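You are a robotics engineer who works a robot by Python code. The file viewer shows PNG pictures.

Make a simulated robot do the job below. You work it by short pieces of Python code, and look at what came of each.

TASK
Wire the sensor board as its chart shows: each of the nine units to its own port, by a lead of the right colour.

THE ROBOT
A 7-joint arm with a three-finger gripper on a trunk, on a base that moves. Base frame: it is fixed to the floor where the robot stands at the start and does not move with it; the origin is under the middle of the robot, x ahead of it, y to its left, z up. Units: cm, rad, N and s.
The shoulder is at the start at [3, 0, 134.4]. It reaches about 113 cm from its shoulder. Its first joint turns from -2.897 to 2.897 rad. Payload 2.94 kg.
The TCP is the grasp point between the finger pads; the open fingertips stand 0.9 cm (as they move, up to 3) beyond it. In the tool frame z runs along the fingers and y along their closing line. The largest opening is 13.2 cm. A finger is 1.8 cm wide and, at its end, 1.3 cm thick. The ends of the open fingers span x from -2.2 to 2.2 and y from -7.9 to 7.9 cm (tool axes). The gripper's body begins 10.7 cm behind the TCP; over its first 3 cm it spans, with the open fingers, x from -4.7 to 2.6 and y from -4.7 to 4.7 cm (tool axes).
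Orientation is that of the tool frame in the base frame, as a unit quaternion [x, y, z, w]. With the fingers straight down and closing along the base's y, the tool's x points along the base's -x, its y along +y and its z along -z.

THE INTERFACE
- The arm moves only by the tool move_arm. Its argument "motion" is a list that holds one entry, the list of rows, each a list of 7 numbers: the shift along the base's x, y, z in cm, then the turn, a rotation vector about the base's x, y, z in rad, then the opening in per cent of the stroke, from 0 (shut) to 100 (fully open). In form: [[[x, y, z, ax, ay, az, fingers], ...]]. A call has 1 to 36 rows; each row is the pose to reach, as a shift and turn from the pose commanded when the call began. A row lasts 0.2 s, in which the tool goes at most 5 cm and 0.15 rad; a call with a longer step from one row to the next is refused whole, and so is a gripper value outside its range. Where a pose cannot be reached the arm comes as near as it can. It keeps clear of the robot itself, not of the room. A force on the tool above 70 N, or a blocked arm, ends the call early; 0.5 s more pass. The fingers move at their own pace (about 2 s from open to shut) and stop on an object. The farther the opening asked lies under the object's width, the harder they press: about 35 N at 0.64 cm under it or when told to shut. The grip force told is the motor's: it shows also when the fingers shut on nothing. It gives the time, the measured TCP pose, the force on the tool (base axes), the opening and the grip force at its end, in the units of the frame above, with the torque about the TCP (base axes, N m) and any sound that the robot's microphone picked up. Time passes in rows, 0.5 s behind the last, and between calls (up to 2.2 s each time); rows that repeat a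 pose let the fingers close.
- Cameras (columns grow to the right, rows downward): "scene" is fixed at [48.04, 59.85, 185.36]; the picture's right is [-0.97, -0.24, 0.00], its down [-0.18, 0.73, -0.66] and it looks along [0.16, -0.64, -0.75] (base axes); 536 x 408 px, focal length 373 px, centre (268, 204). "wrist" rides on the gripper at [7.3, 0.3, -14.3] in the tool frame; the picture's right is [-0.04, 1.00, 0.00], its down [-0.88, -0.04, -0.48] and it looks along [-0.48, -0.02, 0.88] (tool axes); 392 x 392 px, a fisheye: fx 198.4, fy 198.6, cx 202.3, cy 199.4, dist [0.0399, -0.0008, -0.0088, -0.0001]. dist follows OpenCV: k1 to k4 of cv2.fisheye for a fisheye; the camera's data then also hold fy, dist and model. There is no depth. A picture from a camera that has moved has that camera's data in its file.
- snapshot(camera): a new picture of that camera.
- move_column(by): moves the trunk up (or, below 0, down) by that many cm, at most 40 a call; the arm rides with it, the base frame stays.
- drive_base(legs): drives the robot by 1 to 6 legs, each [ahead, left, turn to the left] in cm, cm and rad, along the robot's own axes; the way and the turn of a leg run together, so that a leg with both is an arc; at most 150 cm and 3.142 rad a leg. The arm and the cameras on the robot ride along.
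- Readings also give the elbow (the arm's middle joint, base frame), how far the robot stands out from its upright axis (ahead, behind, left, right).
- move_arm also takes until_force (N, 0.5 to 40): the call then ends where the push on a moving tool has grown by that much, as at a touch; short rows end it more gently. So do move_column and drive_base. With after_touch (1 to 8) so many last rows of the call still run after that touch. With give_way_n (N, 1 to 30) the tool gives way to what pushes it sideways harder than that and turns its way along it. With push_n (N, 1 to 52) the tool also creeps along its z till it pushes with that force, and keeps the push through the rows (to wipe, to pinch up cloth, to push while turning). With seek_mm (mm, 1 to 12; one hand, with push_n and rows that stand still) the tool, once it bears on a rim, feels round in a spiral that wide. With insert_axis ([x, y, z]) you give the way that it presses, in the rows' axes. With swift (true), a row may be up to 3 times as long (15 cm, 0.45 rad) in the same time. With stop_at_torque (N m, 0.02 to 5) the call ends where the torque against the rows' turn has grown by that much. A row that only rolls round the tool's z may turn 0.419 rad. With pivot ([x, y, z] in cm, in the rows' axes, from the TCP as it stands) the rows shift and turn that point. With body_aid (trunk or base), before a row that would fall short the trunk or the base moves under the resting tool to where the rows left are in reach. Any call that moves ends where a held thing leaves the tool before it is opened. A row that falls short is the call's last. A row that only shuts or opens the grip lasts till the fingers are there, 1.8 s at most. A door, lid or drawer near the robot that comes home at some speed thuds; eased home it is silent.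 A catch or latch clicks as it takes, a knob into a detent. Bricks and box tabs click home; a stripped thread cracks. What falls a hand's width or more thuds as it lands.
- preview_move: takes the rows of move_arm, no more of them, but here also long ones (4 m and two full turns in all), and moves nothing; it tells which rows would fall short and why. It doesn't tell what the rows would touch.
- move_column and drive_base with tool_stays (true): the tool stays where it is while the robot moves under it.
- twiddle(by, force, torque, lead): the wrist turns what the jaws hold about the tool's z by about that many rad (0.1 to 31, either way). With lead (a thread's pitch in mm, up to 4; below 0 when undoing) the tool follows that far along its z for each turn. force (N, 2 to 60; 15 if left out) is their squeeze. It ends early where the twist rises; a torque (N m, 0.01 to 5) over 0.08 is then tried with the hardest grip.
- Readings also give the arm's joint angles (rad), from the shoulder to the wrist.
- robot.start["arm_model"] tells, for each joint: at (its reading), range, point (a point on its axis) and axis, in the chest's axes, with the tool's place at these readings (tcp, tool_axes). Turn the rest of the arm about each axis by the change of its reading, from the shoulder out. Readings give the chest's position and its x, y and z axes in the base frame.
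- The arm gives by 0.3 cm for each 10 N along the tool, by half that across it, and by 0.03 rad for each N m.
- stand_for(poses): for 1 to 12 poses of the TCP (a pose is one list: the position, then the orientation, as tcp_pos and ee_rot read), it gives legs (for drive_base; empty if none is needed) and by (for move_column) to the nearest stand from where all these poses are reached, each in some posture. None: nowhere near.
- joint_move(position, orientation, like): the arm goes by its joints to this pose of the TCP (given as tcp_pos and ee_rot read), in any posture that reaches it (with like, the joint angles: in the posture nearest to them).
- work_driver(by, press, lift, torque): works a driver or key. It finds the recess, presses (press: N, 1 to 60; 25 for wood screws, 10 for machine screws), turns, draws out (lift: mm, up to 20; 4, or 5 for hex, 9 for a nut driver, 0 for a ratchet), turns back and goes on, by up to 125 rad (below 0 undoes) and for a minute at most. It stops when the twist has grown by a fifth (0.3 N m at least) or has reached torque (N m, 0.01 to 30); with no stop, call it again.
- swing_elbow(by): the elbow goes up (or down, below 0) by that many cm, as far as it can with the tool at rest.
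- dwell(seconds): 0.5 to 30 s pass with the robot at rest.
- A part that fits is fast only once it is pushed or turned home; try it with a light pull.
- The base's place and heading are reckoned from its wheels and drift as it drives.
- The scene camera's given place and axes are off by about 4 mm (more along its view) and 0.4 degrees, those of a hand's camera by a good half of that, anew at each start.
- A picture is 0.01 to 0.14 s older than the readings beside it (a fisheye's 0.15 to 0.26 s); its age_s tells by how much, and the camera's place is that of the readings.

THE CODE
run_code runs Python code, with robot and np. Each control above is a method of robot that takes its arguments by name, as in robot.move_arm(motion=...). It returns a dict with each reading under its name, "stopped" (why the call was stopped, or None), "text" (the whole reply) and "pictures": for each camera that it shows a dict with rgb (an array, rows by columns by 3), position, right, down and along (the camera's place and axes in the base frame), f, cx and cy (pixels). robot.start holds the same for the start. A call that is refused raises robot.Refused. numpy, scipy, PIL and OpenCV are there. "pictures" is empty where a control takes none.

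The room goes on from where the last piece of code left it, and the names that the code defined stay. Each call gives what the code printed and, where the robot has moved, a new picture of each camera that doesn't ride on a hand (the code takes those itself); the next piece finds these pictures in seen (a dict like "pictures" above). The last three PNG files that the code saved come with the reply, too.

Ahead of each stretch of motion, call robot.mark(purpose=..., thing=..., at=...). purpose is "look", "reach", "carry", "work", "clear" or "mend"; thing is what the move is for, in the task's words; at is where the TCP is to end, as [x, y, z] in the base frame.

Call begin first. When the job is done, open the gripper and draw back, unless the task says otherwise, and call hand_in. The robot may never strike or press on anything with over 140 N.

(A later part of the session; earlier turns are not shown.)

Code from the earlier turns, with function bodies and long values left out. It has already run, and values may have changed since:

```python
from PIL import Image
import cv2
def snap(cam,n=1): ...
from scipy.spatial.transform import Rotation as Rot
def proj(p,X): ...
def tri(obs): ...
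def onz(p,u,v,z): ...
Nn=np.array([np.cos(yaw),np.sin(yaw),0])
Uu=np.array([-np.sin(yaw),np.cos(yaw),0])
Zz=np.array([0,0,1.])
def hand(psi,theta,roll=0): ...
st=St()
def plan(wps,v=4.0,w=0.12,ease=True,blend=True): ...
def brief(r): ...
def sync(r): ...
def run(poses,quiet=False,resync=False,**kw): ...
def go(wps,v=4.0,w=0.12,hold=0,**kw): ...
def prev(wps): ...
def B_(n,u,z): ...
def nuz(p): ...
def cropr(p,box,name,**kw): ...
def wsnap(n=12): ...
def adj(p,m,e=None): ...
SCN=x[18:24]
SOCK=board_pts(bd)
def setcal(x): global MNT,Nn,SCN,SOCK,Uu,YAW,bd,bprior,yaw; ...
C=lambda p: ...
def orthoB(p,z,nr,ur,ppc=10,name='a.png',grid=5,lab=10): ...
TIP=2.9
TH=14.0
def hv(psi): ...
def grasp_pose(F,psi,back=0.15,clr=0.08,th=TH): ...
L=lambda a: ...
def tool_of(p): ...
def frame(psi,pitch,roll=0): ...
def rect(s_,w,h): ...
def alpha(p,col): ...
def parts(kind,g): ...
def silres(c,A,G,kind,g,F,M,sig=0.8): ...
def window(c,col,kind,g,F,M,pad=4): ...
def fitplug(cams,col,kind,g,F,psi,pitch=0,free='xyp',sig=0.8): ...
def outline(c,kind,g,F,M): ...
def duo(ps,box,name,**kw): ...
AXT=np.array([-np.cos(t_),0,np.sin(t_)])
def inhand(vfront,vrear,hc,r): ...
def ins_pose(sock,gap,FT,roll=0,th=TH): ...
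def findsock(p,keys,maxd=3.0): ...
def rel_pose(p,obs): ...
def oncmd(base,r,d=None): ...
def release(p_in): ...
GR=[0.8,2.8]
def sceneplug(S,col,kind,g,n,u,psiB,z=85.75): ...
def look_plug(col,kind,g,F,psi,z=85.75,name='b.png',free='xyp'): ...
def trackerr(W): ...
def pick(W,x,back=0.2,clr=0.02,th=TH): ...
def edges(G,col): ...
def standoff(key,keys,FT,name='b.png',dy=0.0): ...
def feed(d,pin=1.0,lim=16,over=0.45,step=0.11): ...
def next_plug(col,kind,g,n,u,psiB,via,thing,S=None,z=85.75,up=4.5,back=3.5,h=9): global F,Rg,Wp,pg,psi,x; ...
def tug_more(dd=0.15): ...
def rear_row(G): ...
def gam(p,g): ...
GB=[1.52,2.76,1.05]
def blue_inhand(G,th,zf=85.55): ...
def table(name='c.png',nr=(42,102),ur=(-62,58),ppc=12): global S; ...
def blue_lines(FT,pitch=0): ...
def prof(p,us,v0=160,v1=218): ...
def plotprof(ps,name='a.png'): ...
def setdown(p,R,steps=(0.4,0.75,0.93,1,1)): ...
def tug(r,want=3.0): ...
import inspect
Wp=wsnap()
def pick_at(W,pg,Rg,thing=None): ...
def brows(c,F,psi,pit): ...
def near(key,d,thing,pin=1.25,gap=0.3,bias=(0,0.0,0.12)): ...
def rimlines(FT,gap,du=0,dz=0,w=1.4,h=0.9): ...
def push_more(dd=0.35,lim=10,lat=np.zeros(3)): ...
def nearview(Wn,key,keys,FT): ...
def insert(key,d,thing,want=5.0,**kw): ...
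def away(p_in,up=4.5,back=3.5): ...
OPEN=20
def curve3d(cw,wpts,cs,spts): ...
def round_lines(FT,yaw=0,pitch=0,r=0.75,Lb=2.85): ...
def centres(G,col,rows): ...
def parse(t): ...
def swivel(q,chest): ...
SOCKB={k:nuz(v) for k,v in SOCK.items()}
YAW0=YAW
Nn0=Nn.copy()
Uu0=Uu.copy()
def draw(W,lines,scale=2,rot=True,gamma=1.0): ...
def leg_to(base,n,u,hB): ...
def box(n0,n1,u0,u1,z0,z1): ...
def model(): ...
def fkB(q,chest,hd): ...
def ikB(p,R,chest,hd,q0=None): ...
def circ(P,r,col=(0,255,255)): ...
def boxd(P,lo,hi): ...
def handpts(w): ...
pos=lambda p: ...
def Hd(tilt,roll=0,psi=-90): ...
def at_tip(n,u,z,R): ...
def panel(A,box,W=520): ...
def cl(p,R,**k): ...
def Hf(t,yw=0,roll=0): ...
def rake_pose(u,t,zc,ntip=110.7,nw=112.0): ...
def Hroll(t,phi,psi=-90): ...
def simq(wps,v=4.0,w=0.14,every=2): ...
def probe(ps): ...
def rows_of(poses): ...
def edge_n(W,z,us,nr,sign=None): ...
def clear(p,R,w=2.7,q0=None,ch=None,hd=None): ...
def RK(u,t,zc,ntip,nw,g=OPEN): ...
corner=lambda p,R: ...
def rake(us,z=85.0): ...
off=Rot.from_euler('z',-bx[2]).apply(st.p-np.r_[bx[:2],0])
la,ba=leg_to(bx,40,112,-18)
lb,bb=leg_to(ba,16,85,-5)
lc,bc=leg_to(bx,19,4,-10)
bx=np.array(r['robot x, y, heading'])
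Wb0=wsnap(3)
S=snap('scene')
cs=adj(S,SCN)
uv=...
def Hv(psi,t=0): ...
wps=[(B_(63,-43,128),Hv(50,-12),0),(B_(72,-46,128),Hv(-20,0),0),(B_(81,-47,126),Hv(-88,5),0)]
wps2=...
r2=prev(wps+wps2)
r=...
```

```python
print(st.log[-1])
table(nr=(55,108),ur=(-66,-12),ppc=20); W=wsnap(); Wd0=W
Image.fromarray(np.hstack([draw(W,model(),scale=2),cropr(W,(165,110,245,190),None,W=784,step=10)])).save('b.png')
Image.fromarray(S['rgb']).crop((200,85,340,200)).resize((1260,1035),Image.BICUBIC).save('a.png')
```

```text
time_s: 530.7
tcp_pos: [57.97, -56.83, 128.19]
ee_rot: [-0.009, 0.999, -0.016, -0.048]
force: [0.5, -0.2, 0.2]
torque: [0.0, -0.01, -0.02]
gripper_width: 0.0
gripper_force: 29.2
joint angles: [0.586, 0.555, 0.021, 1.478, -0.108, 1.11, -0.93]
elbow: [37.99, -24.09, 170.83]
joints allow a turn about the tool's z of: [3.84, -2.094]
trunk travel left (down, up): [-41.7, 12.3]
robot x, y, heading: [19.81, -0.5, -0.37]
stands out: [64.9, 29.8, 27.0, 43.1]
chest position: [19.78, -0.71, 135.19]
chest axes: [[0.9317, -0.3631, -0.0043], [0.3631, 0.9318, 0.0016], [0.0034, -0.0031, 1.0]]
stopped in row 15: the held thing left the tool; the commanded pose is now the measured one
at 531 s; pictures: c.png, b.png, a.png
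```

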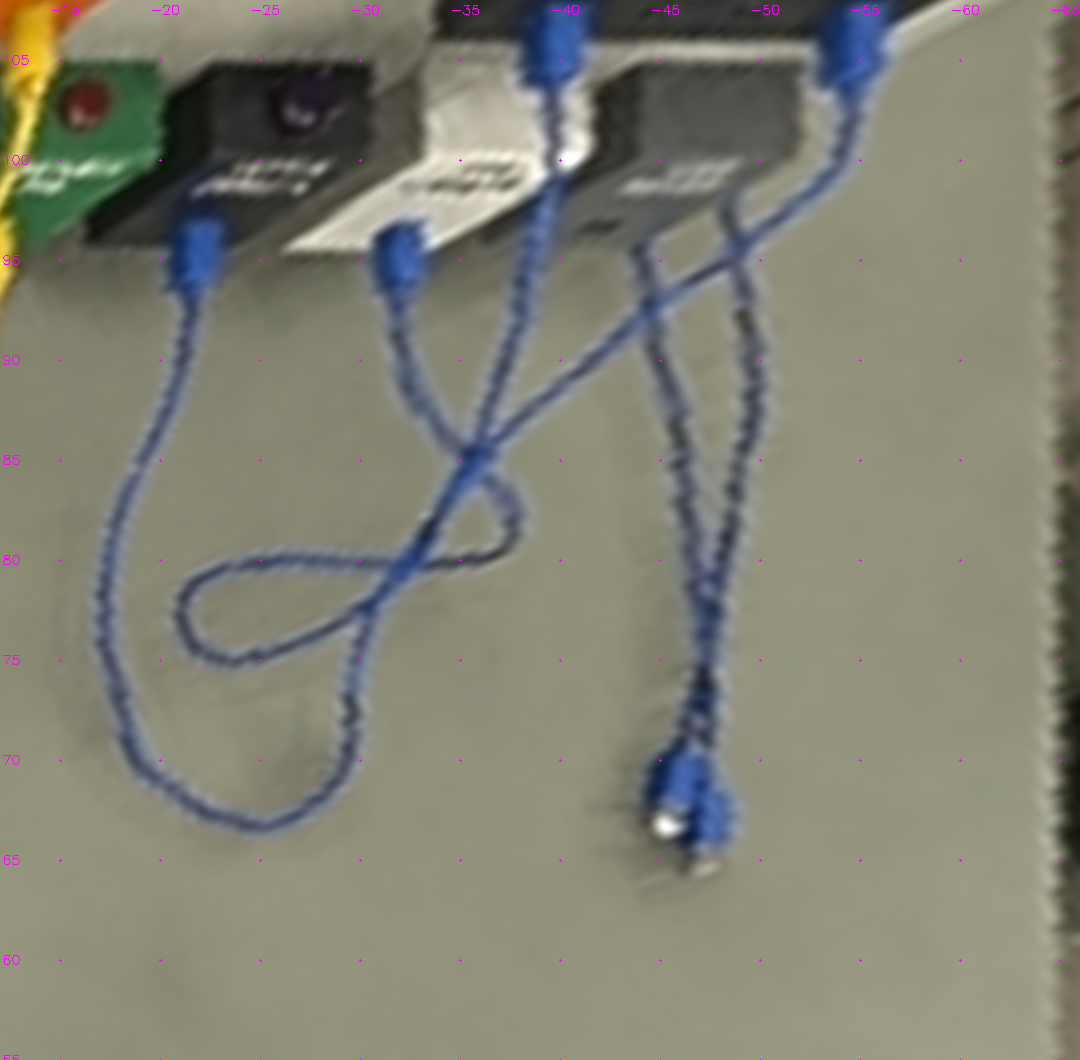

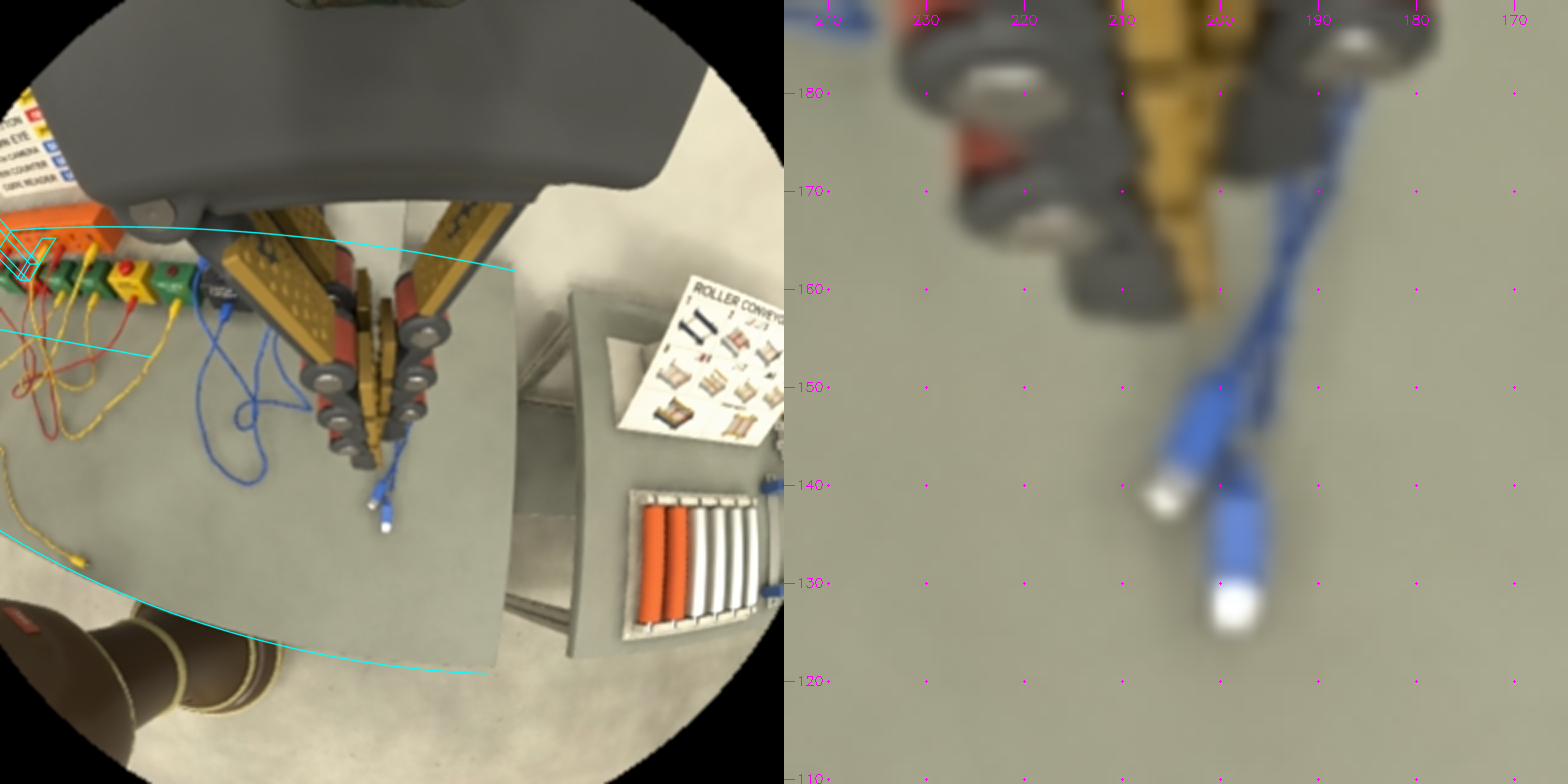

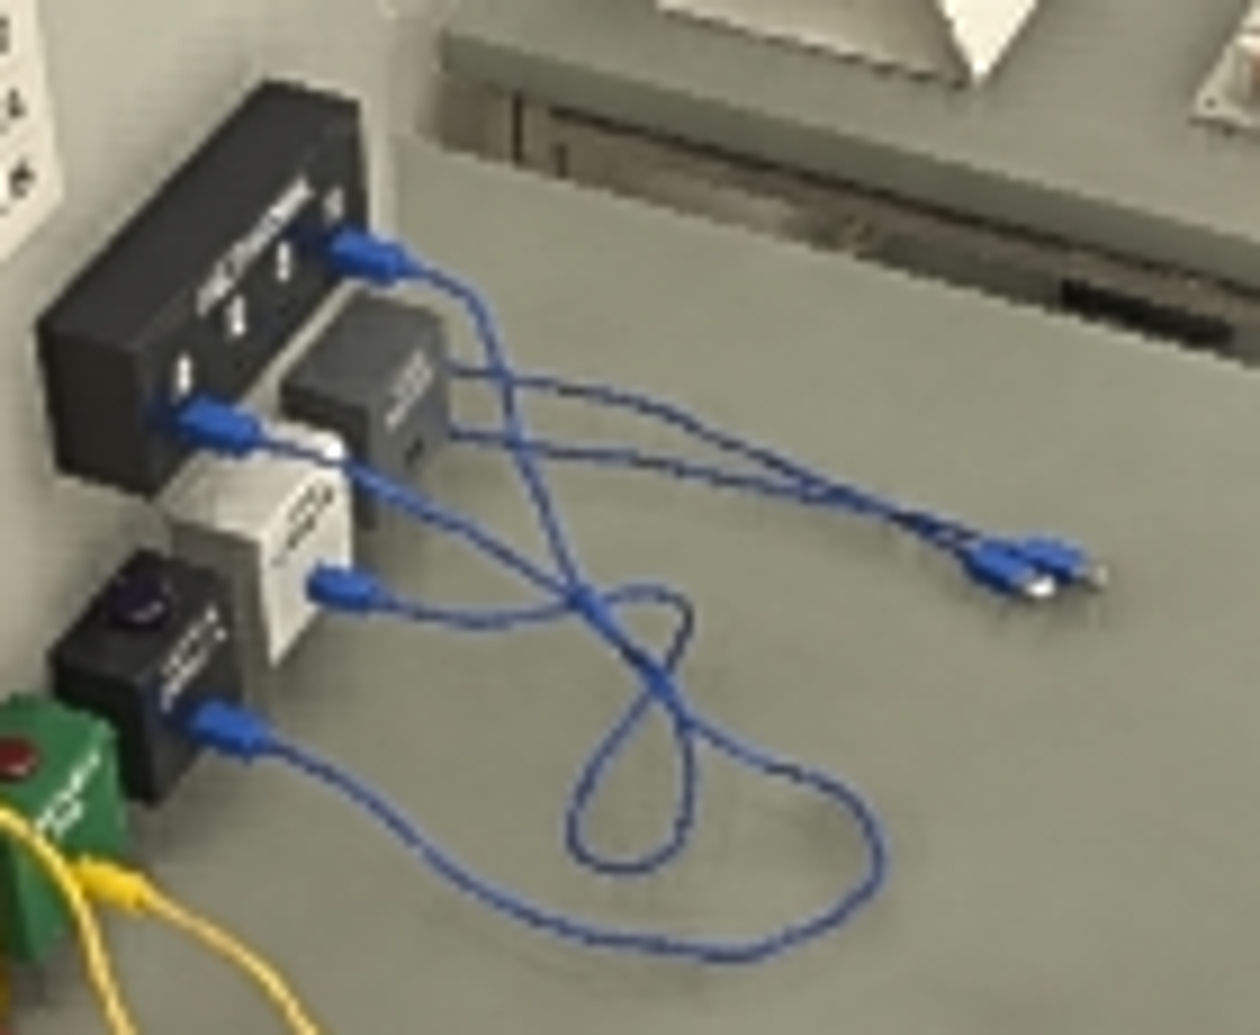

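```python
c=C(Wd0); cs=adj(S,SCN); pairs=[]
Fy,py=sceneplug(S,'y','round',GR,47.4,-1.8,-92,85.75)
Fb,pb=sceneplug(S,'b','box',GB,65.7,-47.2,178,85.53)
items=[('y','round',GR,Fy,py),('b','box',GB,Fb,pb),('y','round',GR,SOCK['ret'],YAW),('b','box',GB,SOCK['depth'],YAW),('y','round',GR,SOCK['H8'],YAW)]
ln=[]
for col,kind,g_,F_,ps_ in items:
    xx,e=fitplug([c],col,kind,g_,F_+0.8*Nn,ps_,free='xy',sig=0.7); pairs.append((F_,xx[:3])); print(nuz(F_),nuz(xx[:3]-F_),round(e,3))
    ln+=outline(c,kind,g_,xx[:3],frame(ps_,0))
print('corners',nuz(onz(c,391.5-497/2,391.5-667/2,85)),nuz(onz(c,391.5-512/2,391.5-265/2,85)),'scene',nuz(onz(cs,380.3,137.3,85)))
a=cropr(Wd0,(255,215,375,285),None,W=1000,step=20,lines=ln); b=cropr(Wd0,(335,95,375,125),None,W=500,step=10,lines=ln); b2=cropr(Wd0,(180,120,220,150),None,W=500,step=10,lines=ln)
Image.fromarray(np.vstack([a,np.hstack([b,b2])])).save('a.png')
```

```text
scene fit [47.36 -1.   85.75] -92.72087235793695 0.128
scene fit [ 66.84 -47.55  85.53] 215.79050702420952 0.261
[47.36 -1.   85.75] [-0.1  -0.66  0.  ] 0.117
[ 66.84 -47.55  85.53] [0.4  0.13 0.  ] 0.576
[93.33 -7.25 90.89] [0.13 0.21 0.  ] 0.141
[ 93.33 -16.85  90.89] [0.68 0.3  0.  ] 0.131
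[ 93.35   2.35 104.92] [1.57 0.46 0.  ] 0.556
corners [ 46.23 -66.75  85.  ] [116.73 -64.71  85.  ] scene [ 44.84 -65.01  85.  ]
at 531 s; pictures: a.png
```

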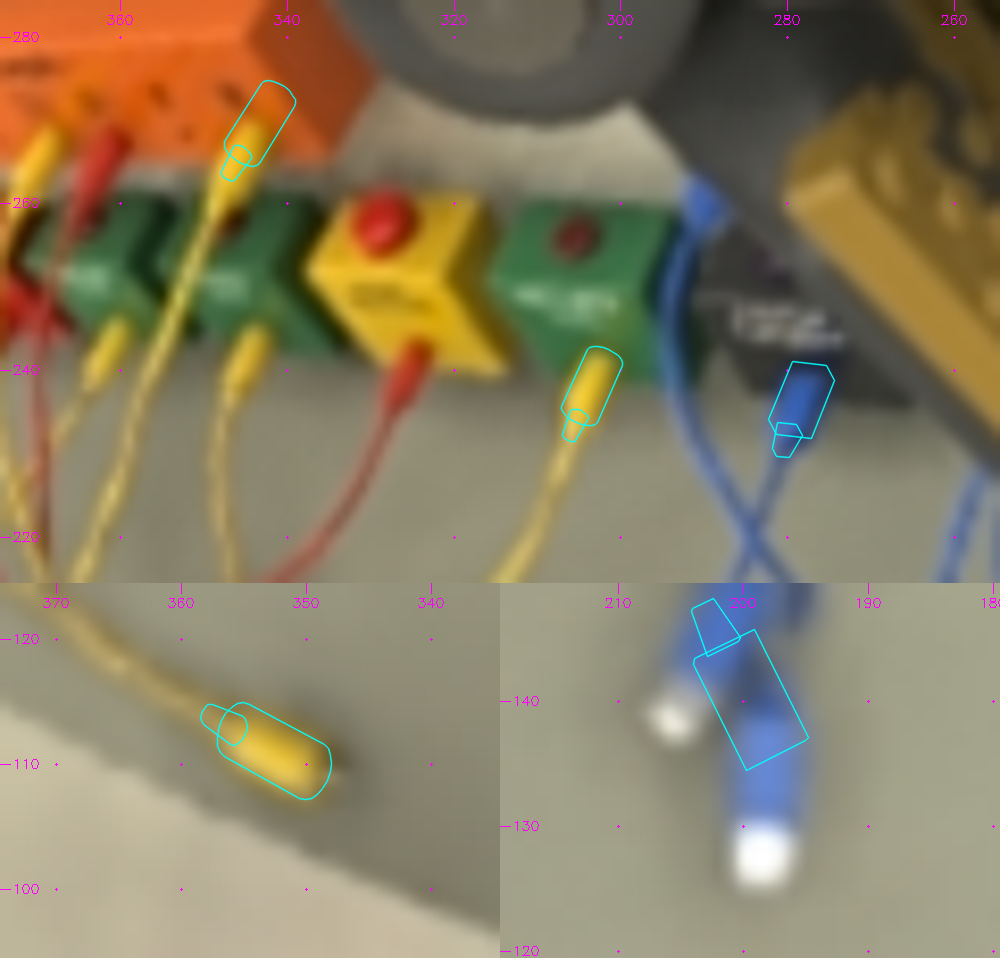

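```python
def setframe(dlt,cn,cu,tn=0,tu=0):
    """the room as the odometry sees it: turned by dlt (deg) about board point (cn,cu), then shifted"""
    global YAW,Nn,Uu,ORG,SOCK,TR,TT
    TR=Rot.from_euler('z',dlt,degrees=True); c0=cn*Nn0+cu*Uu0; TT=c0-TR.apply(c0)+tn*Nn0+tu*Uu0
    YAW=YAW0+dlt; Nn=TR.apply(Nn0); Uu=TR.apply(Uu0); ORG=TT.copy()
    SOCK={k:B_(*v) for k,v in SOCKB.items()}
def B_(n,u,z): return ORG+n*Nn+u*Uu+z*Zz
pos=lambda p:nuz(np.asarray(p)-ORG)
def SC(S):
    q=adj(S,SCN); q.update(position=TR.apply(q['position'])+TT,right=TR.apply(q['right']),down=TR.apply(q['down']),along=TR.apply(q['along'])); return q
exec(inspect.getsource(orthoB).replace('+z*Zz','+z*Zz+ORG'))
def table(name='c.png',nr=(42,102),ur=(-62,58),ppc=12):
    global S
    S=snap('scene',6); orthoB(SC(S),85.5,nr,ur,ppc,name)
def sceneplug(S,col,kind,g,n,u,psiB,z=85.75):
    x,e=fitplug([SC(S)],col,kind,g,B_(n,u,z),YAW+psiB,free='xyp',sig=0.6); print('scene fit',pos(x[:3]),x[3]-YAW,round(e,3)); return x[:3],x[3]
exec(inspect.getsource(look_plug).replace("'wrist fit',nuz(","'wrist fit',pos("))
setframe(1.15,82,-3)
a=orthoB(C(Wd0),85.55,(60,82),(-57,-37),ppc=35,name=None,grid=2); b=orthoB(SC(S),85.55,(60,82),(-57,-37),ppc=35,name=None,grid=2)
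Image.fromarray(np.hstack([a,b])).save('a.png')
cw=C(Wd0); cs=SC(S)
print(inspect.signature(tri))
for nm,w,s in [('B tip',(198.4,127.5),(322.0,148.5)),('A tip',(205.5,138.5),(315.3,150.0)),('B body',(198.3,135),(317.3,146.3)),('A body',(202,146),(311,147.3))]:
    zs=np.arange(85,92,0.05); P=np.array([onz(cw,*w,z) for z in zs]); e=np.linalg.norm(proj(cs,P)-s,axis=1); print(nm,pos(P[e.argmin()]),e.min())
```

```text
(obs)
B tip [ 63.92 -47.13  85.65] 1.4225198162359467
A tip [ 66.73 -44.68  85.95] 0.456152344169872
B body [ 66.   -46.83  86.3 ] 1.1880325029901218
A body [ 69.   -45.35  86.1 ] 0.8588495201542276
at 531 s; pictures: a.png
```

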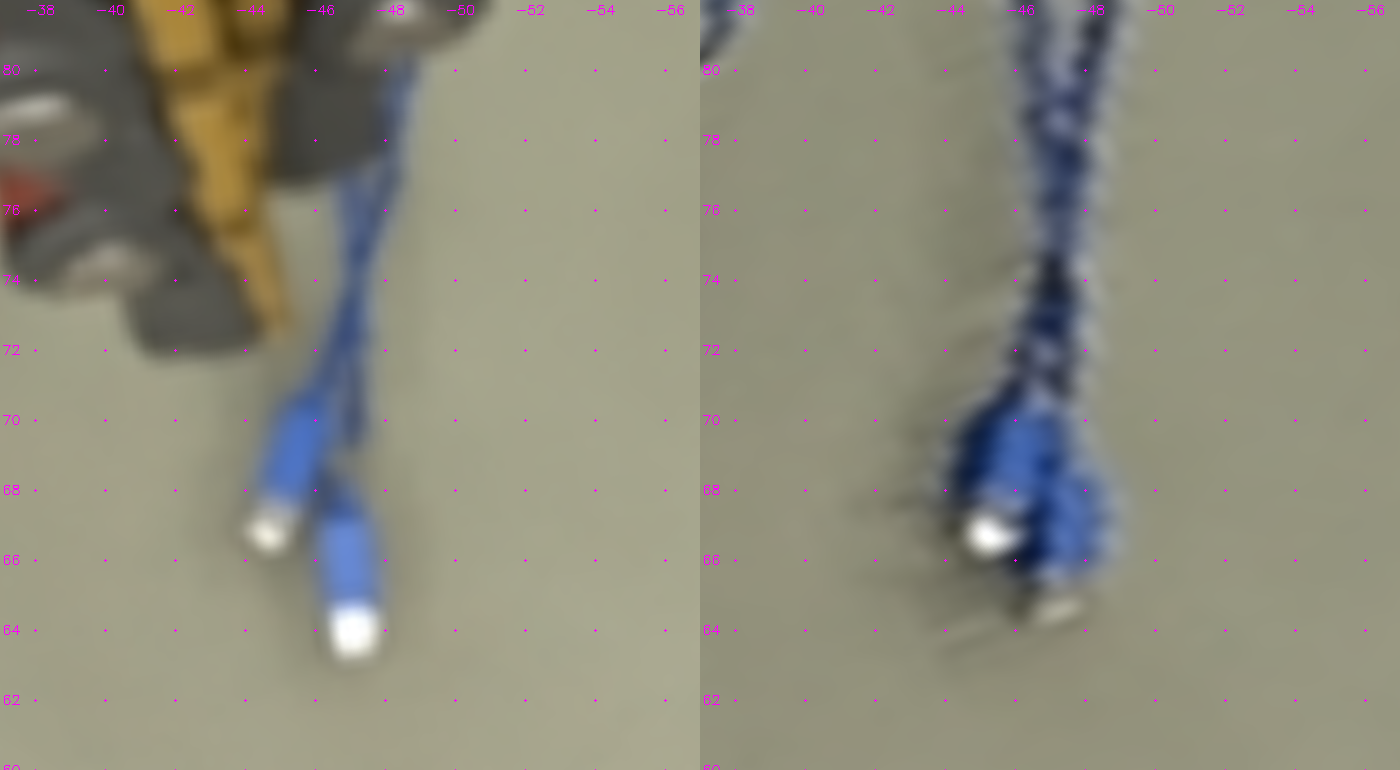

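```python
F=B_(65.3,-47.0,85.6); pg,Rg=grasp_pose(F,YAW-180,back=0.2,clr=0.0)
wps=[(B_(68.5,-46,117),Hv(-55,8),12),(B_(69,-47,106),Hv(-120,12),OPEN),(pg+[0,0,8],Rg,OPEN)]
r=prev(wps)
if 'every row' in r['text']:
    robot.mark(purpose='mend',thing='fallen blue lead (for CODE READER)',at=L(pg))
    r=go(wps,v=4.0,w=0.145)
    Wp=wsnap(); c=C(Wp); uv=proj(c,B_(68,-46.3,85.6))
    Image.fromarray(np.hstack([draw(Wp,[],scale=2),cropr(Wp,(int(uv[0])-45,int(uv[1])-50,int(uv[0])+45,int(uv[1])+40),None,W=784,step=10)])).save('b.png')
    orthoB(c,85.6,(60,82),(-57,-37),ppc=40,name='a.png',grid=2)
```

```text
every row is in reach
t 536.9 tcp [58.69, -59.94, 96.05] F [-0.6, -0.3, -0.7] T [0.02, 0.02, -0.04] w 2.63 gf 0.1 stop None
   q [0.578, 1.031, 0.213, 1.147, -0.204, 0.939, 2.503] elbow [46.46, -35.21, 149.9] chest [19.92, -1.06, 135.19] joints allow a turn about the tool's z of: [0.349, -5.411]
   err [-0.02 -0.11 -0.3 ] [0.51 0.02 0.06]
Traceback (most recent call last):
  File "code188", line 8, in <module>
    Image.fromarray(np.hstack([draw(Wp,[],scale=2),cropr(Wp,(int(uv[0])-45,int(uv[1])-50,int(uv[0])+45,int(uv[1])+40),None,W=784,step=10)])).save('b.png')
                    ~~~~~~~~~^^^^^^^^^^^^^^^^^^^^^^^^^^^^^^^^^^^^^^^^^^^^^^^^^^^^^^^^^^^^^^^^^^^^^^^^^^^^^^^^^^^^^^^^^^^^^^^^^^^^^^^^^^^^^^
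ValueError: all the input array dimensions except for the concatenation axis must match exactly, but along dimension 0, the array at index 0 has size 784 and the array at index 1 has size 783
at 537 s; pictures: scene
```

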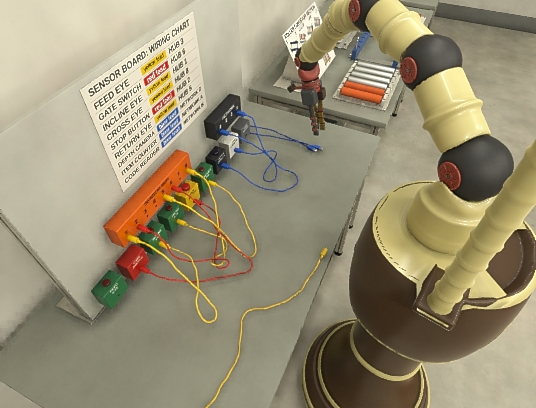

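```python
Image.fromarray(np.hstack([draw(Wp,[],scale=2),cv2.resize(cropr(Wp,(int(uv[0])-45,int(uv[1])-50,int(uv[0])+45,int(uv[1])+40),None,W=784,step=10),(784,784))])).save('b.png')
orthoB(c,85.6,(60,82),(-57,-37),ppc=40,name='a.png',grid=2); None
```

```text
at 537 s; pictures: b.png, a.png
```

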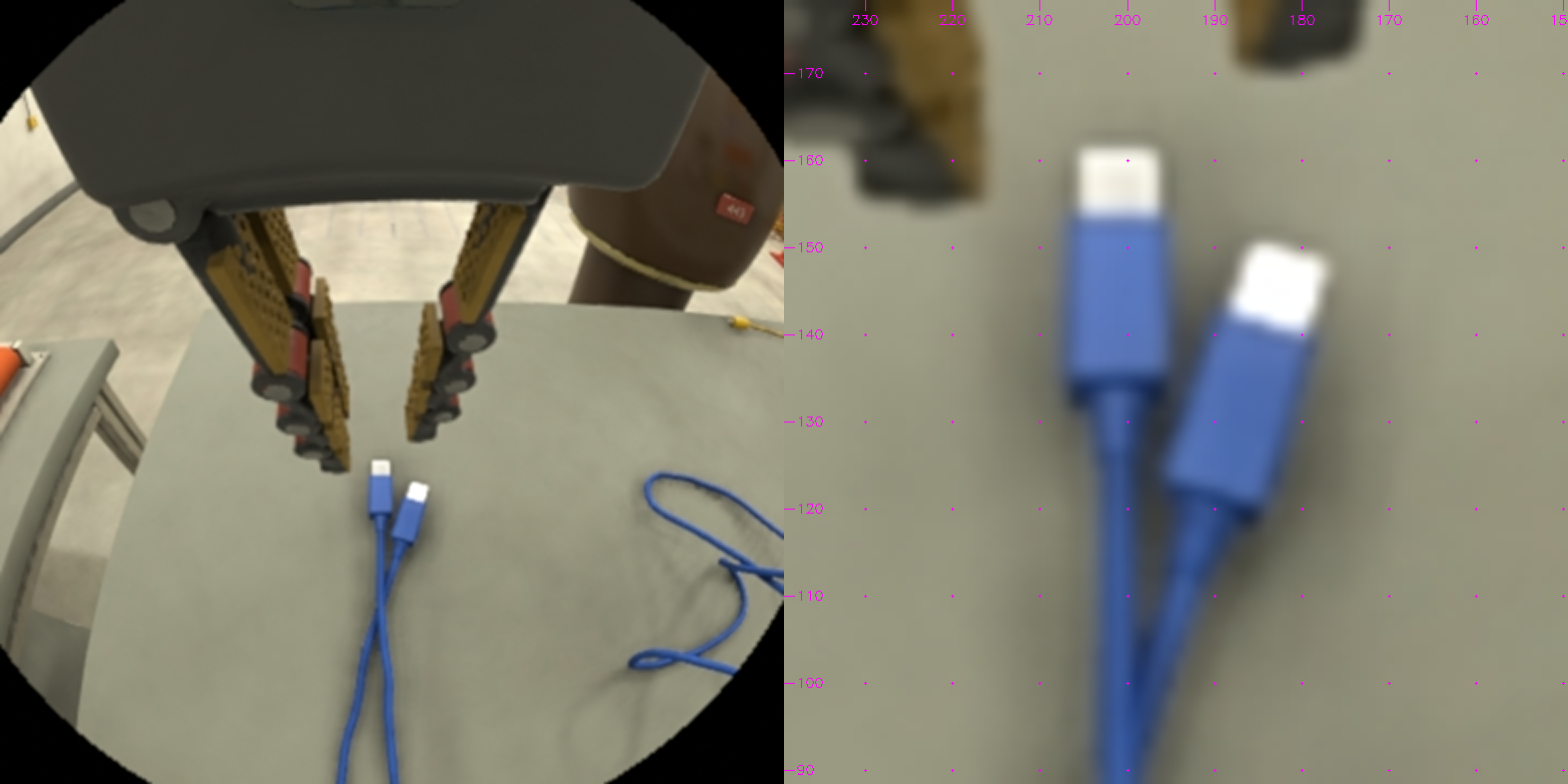

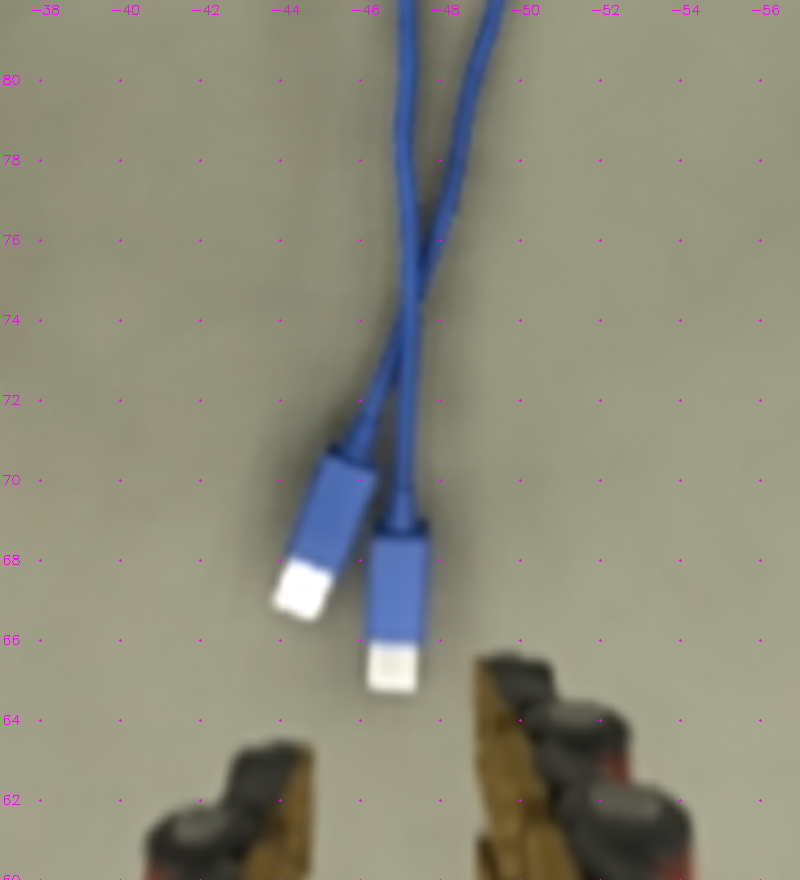

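```python
P=np.array([pos(onz(c,*q,86.05)) for q in [(206.6,153.5),(195.5,153.5),(206.8,135),(195.3,135.2)]]); print(P)
Fn=P[:2].mean(0); ax=Fn-P[2:].mean(0); hB=np.rad2deg(np.arctan2(ax[1],ax[0])); print(Fn,np.linalg.norm(ax),hB)
A_=np.array([pos(onz(c,*q,85.86)) for q in [(185.6,150.8),(176.6,148.7)]]+[pos(onz(c,*q,86.05)) for q in [(188.6,142.3),(195.7,123)]]); print(A_)
x=np.r_[B_(Fn[0],Fn[1],85.53),YAW+hB,0,GB]
print(brows(c,x[:3],x[3],0),brows(c,x[:3],x[3],-3))
pg,Rg=grasp_pose(x[:3],x[3],back=0.2,clr=0.04); fw=hv(x[3]); lf=Rg.apply([0,1,0]); wdt=2.1
foot=[]
for sh in (0,3.6):
    for x0,x1,sg in [(-2.2,2.2,1),(-0.9,0.9,-1)]:
        foot.append(proj(c,pg+sh*fw+0.08*lf+Rg.apply([[x0,sg*wdt/2,TIP],[x1,sg*wdt/2,TIP],[x1,sg*(wdt/2+1.3),TIP],[x0,sg*(wdt/2+1.3),TIP],[x0,sg*wdt/2,TIP]])))
cropr(Wp,(165,110,230,180),'a.png',W=900,step=10,lines=outline(c,'box',GB,x[:3],frame(x[3],0))+foot); None
```

```text
[[ 66.17 -47.56  86.05]
 [ 66.25 -46.14  86.05]
 [ 68.76 -47.68  86.05]
 [ 68.81 -46.29  86.05]]
[ 66.21 -46.85  86.05] 2.579499157346522 177.0494329406445
[[ 66.62 -44.89  85.86]
 [ 67.   -43.77  85.86]
 [ 67.9  -45.4   86.05]
 [ 70.39 -46.44  86.05]]
[153.51 133.75 130.42 160.71] [153.69 134.46 130.69 160.56]
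at 537 s; pictures: a.png
```

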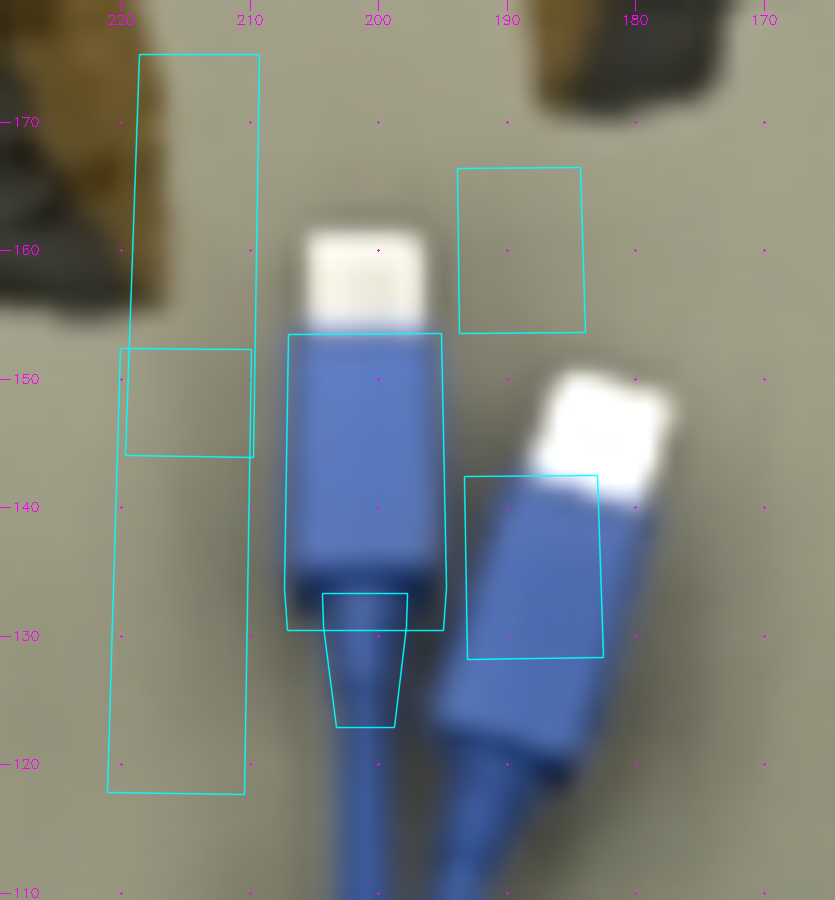

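```python
x[:3]+=0.08*fw
pg,Rg=grasp_pose(x[:3],x[3],back=0.2,clr=0.02,th=TH-1); e=tool_of(Wp)[0]-st.p; e[2]=trackerr(Wp)[2]*0.6; print(e)
pc=pg-e+0.03*lf; O2=17.3
ps=plan([(pc+3.7*fw+[0,0,2.2],Rg,O2),(pc+3.7*fw+[0,0,0.5],Rg,O2)],v=2.4,w=0.1)+[(pc+k*fw+[0,0,dz],Rg,O2) for k,dz in [(3.6,0.17),(3.2,0.1),(2.6,0.1),(1.9,0.1),(1.2,0.1),(0.6,0.08),(0.2,0.05),(0,0.03)]]
r=robot.preview_move(motion=[rows_of(ps)]); print(r['text'])
if 'every row' in r['text']:
    r=run(ps); G0=wsnap(); c=C(G0)
    Image.fromarray(np.hstack([draw(G0,[],scale=2),cv2.resize(cropr(G0,(155,135,235,215),None,W=784,step=5,lines=outline(c,'box',GB,x[:3],frame(x[3],0))),(784,784))])).save('b.png')
```

```text
[-0.05 -0.08 -0.12]
every row is in reach
t 539.7 tcp [59.47, -60.04, 88.45] F [-0.4, -0.6, 0.6] T [-0.03, 0.04, -0.01] w 2.33 gf 0.0 stop None
   q [0.574, 1.171, 0.225, 1.04, -0.192, 0.885, 2.553] elbow [47.37, -36.64, 143.81] chest [19.93, -1.04, 135.2] joints allow a turn about the tool's z of: [0.349, -5.411]
   err [-0.05 -0.12 -0.04] [0.17 0.04 0.28]
at 540 s; pictures: scene, b.png
```

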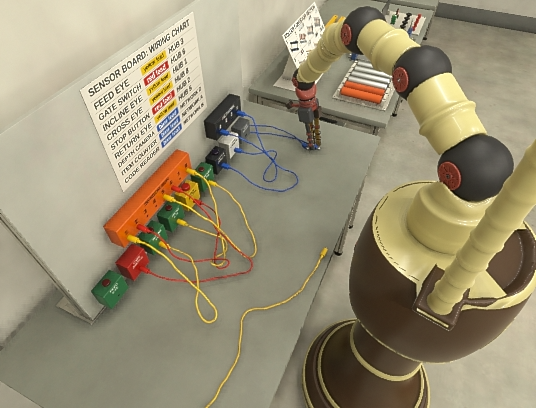

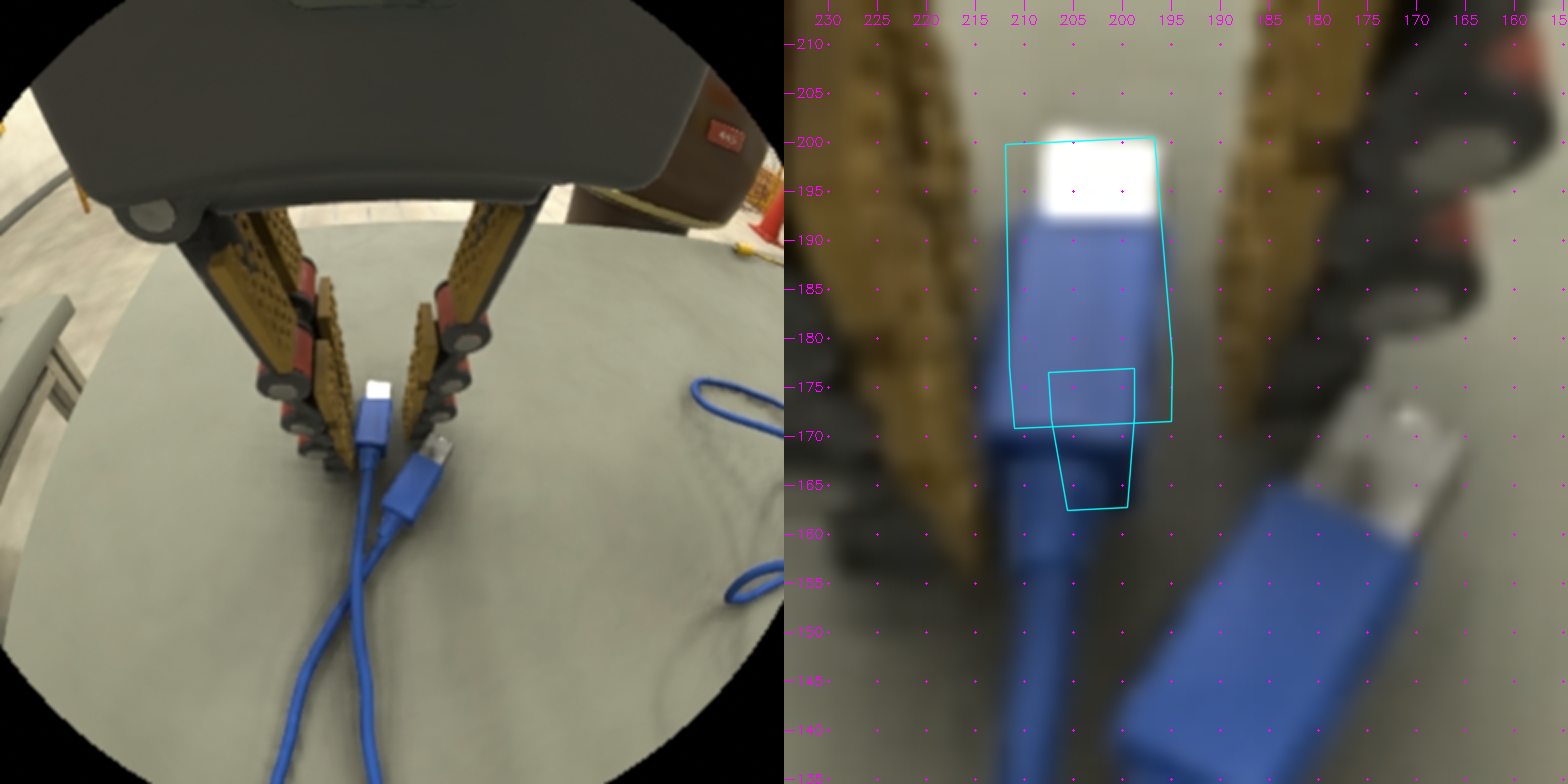

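```python
import inspect
G0=wsnap()
a=cropr(G0,(160,140,250,240),None,W=784,step=5,gamma=0.7)
b=np.array(Image.fromarray(G0['rgb']).resize((784,784),Image.BICUBIC).rotate(180))
Image.fromarray(np.hstack([b,cv2.resize(a,(784,784))])).save('a.png')
print(st.p,pos(st.p),st.g,G0['tcp'],fw,lf)
```

```text
[ 59.52 -59.92  88.49] [ 69.15 -46.95  88.49] 17.3 [ 59.47 -60.04  88.45] [-0.97  0.23  0.  ] [-0.23 -0.97  0.  ]
at 540 s; pictures: a.png
```

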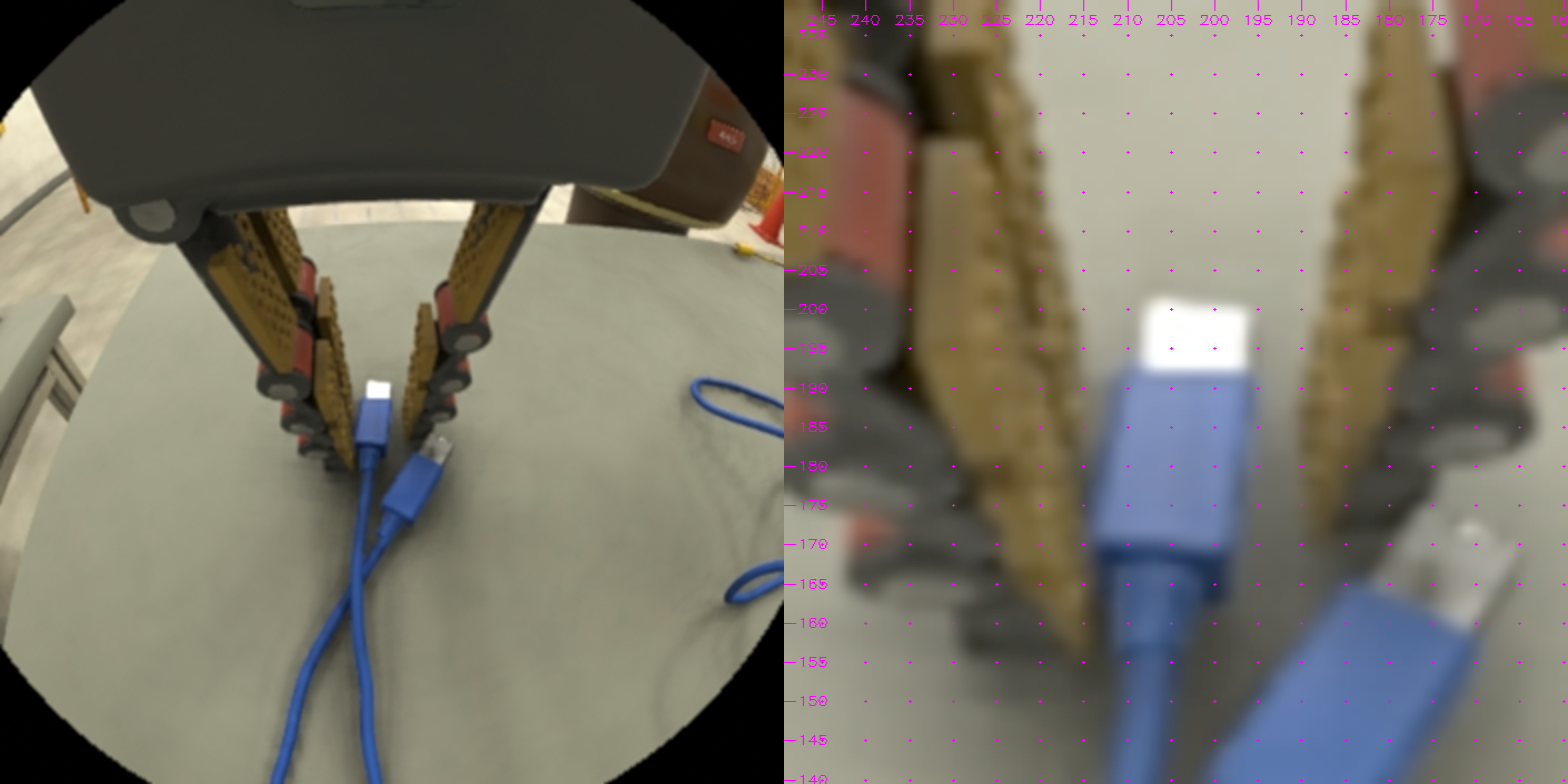

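```python
Rg2=Rot.from_euler('z',-4,degrees=True)*st.R
p1=st.p-1.25*fw+0.3*lf
robot.mark(purpose='reach',thing='blue lead plug for CODE READER',at=L(p1))
p0=st.p.copy(); R_=st.R
r=run([(p0+(p1-p0)*k,Rot.from_euler('z',-4*k,degrees=True)*R_,st.g) for k in (0.35,0.75,1,1)])
G0=wsnap()
a=cropr(G0,(160,140,250,240),None,W=784,step=5,gamma=0.7)
b=np.array(Image.fromarray(G0['rgb']).resize((784,784),Image.BICUBIC).rotate(180))
Image.fromarray(np.hstack([b,cv2.resize(a,(784,784))])).save('a.png')
```

```text
t 540.9 tcp [60.74, -60.44, 88.32] F [0.3, 0.6, 0.9] T [-0.05, 0.02, -0.01] w 2.33 gf 0.0 stop None
   q [0.571, 1.208, 0.202, 0.99, -0.166, 0.927, 2.608] elbow [47.52, -36.59, 142.84] chest [19.95, -1.04, 135.2] joints allow a turn about the tool's z of: [0.349, -5.585]
   err [ 0.07  0.05 -0.17] [ 0.15 -0.02  0.1 ]
at 541 s; pictures: scene, a.png
```

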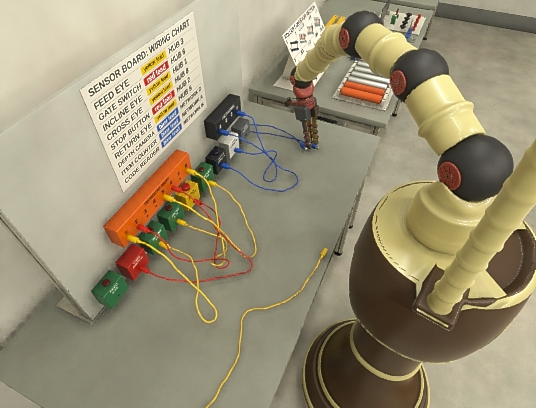

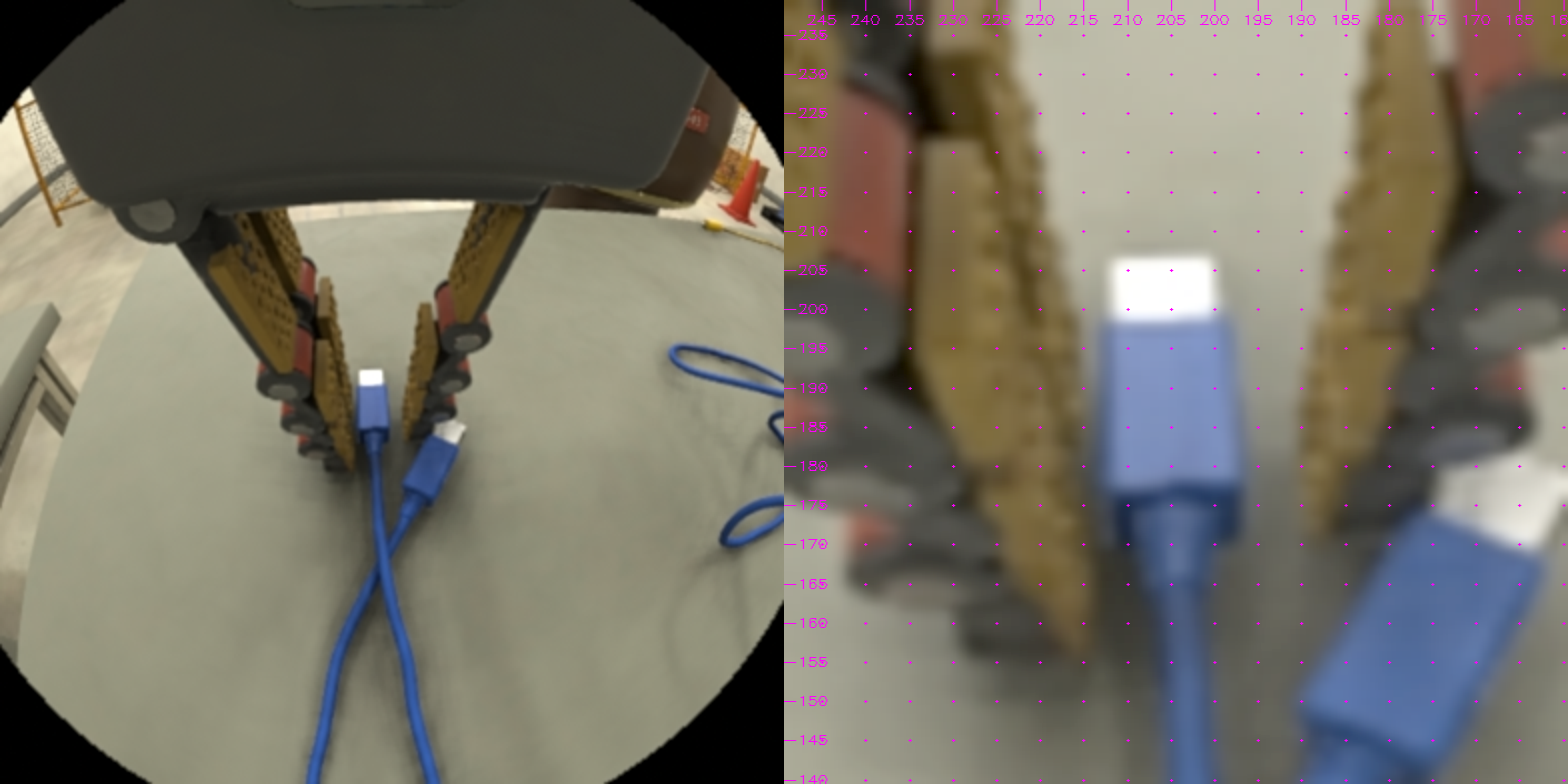

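```python
fw=st.R.apply(AXT); fw[2]=0; fw/=np.linalg.norm(fw); lf=np.cross(Zz,fw)
p0=st.p.copy(); p1=p0-0.7*fw+0.17*lf+0.03*Zz
r=run([(p0+(p1-p0)*k,st.R,st.g) for k in (0.5,1,1)])
G0=wsnap()
a=cropr(G0,(160,140,250,240),None,W=784,step=5,gamma=0.7)
b=np.array(Image.fromarray(G0['rgb']).resize((784,784),Image.BICUBIC).rotate(180))
Image.fromarray(np.hstack([b,cv2.resize(a,(784,784))])).save('a.png'); edges(G0,'b'); print(tool_of(G0)[0],G0['tcp'])
```

```text
t 541.8 tcp [61.31, -60.83, 88.28] F [0.0, 0.6, 0.9] T [-0.02, 0.03, 0.05] w 2.33 gf 0.2 stop None
   q [0.567, 1.23, 0.188, 0.958, -0.162, 0.949, 2.606] elbow [47.89, -37.04, 142.0] chest [19.92, -1.02, 135.2] joints allow a turn about the tool's z of: [0.349, -5.585]
   err [ 0.02  0.03 -0.24] [ 0.15 -0.02  0.1 ]
front edge row (colour) [199.78]
[ 61.44 -60.6   88.45] [ 61.31 -60.83  88.28]
at 542 s; pictures: scene, a.png
```

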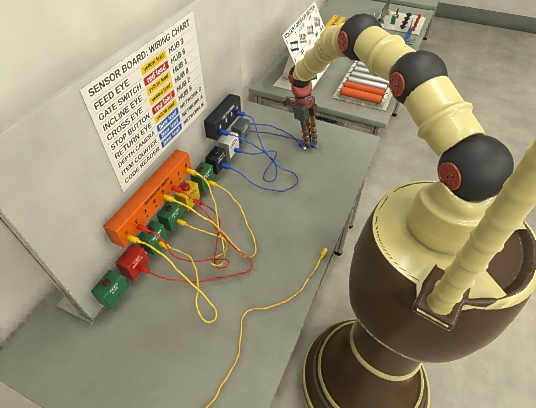

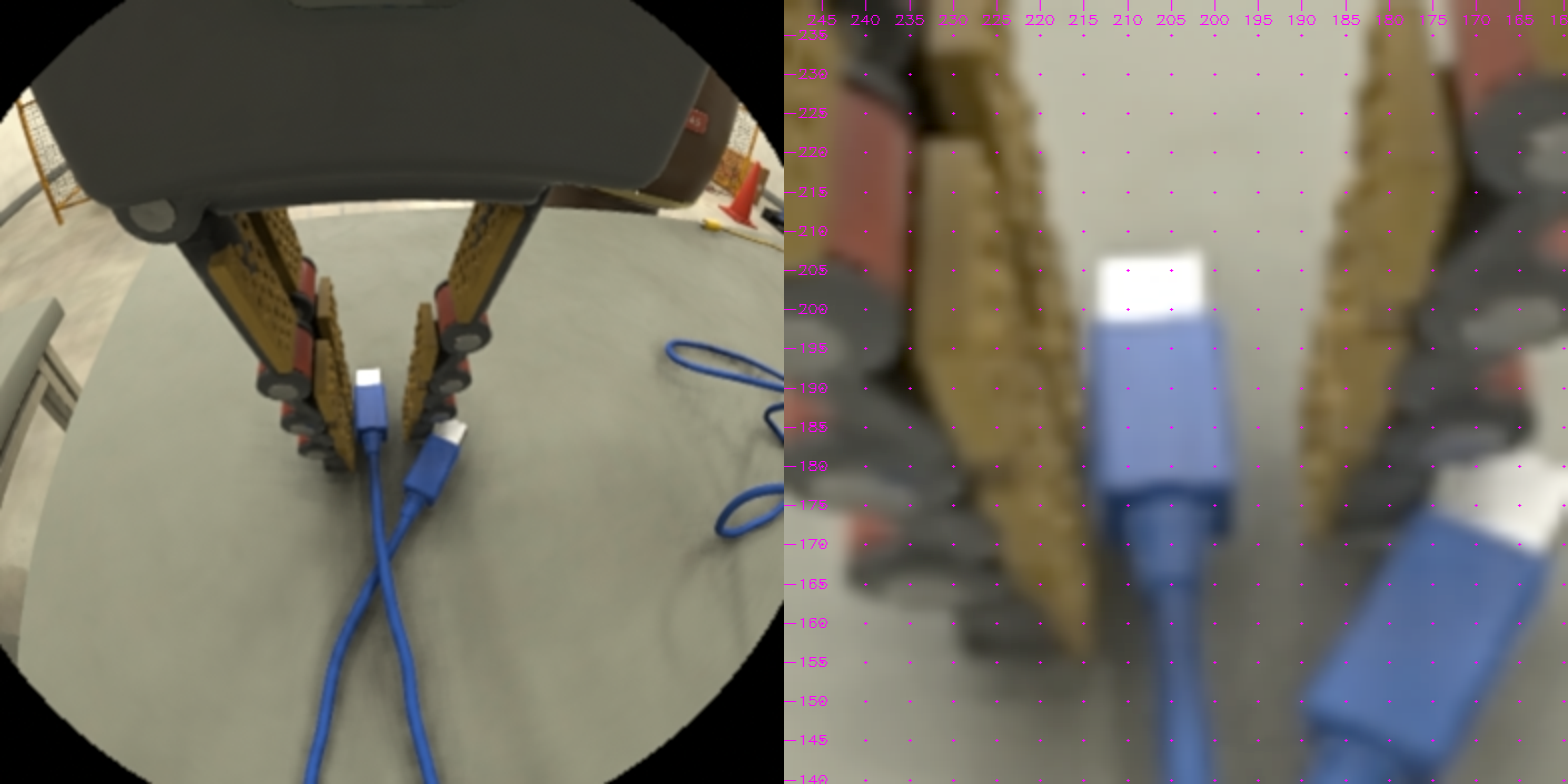

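```python
p0=st.p.copy(); p1=p0-0.62*fw+0.3*lf+0.03*Zz
robot.mark(purpose='mend',thing='blue lead plug for CODE READER',at=L(p1))
r=run([(p0+0.1*Zz,st.R,34),(p0+0.1*Zz,st.R,34),(p0+0.1*Zz,st.R,34),(p0+0.1*Zz,st.R,19),(p0+0.1*Zz+0.3*lf,st.R,19),(p1+0.05*Zz,st.R,19),(p1,st.R,19)])
G0=wsnap()
a=cropr(G0,(160,140,250,240),None,W=784,step=5,gamma=0.7)
b=np.array(Image.fromarray(G0['rgb']).resize((784,784),Image.BICUBIC).rotate(180))
Image.fromarray(np.hstack([b,cv2.resize(a,(784,784))])).save('a.png'); edges(G0,'b'); print(tool_of(G0)[0],G0['tcp'])
```

```text
t 544.0 tcp [61.73, -61.29, 88.43] F [0.0, 0.5, 0.8] T [0.01, 0.02, -0.01] w 2.45 gf 0.0 stop None
   q [0.565, 1.253, 0.175, 0.93, -0.159, 0.974, 2.602] elbow [47.98, -36.83, 141.34] chest [19.96, -1.05, 135.2] joints allow a turn about the tool's z of: [0.349, -5.585]
   err [-0.06  0.03 -0.12] [0.28 0.07 0.09]
front edge row (colour) [200.78]
[ 61.91 -61.22  88.36] [ 61.73 -61.29  88.43]
at 544 s; pictures: scene, a.png
```

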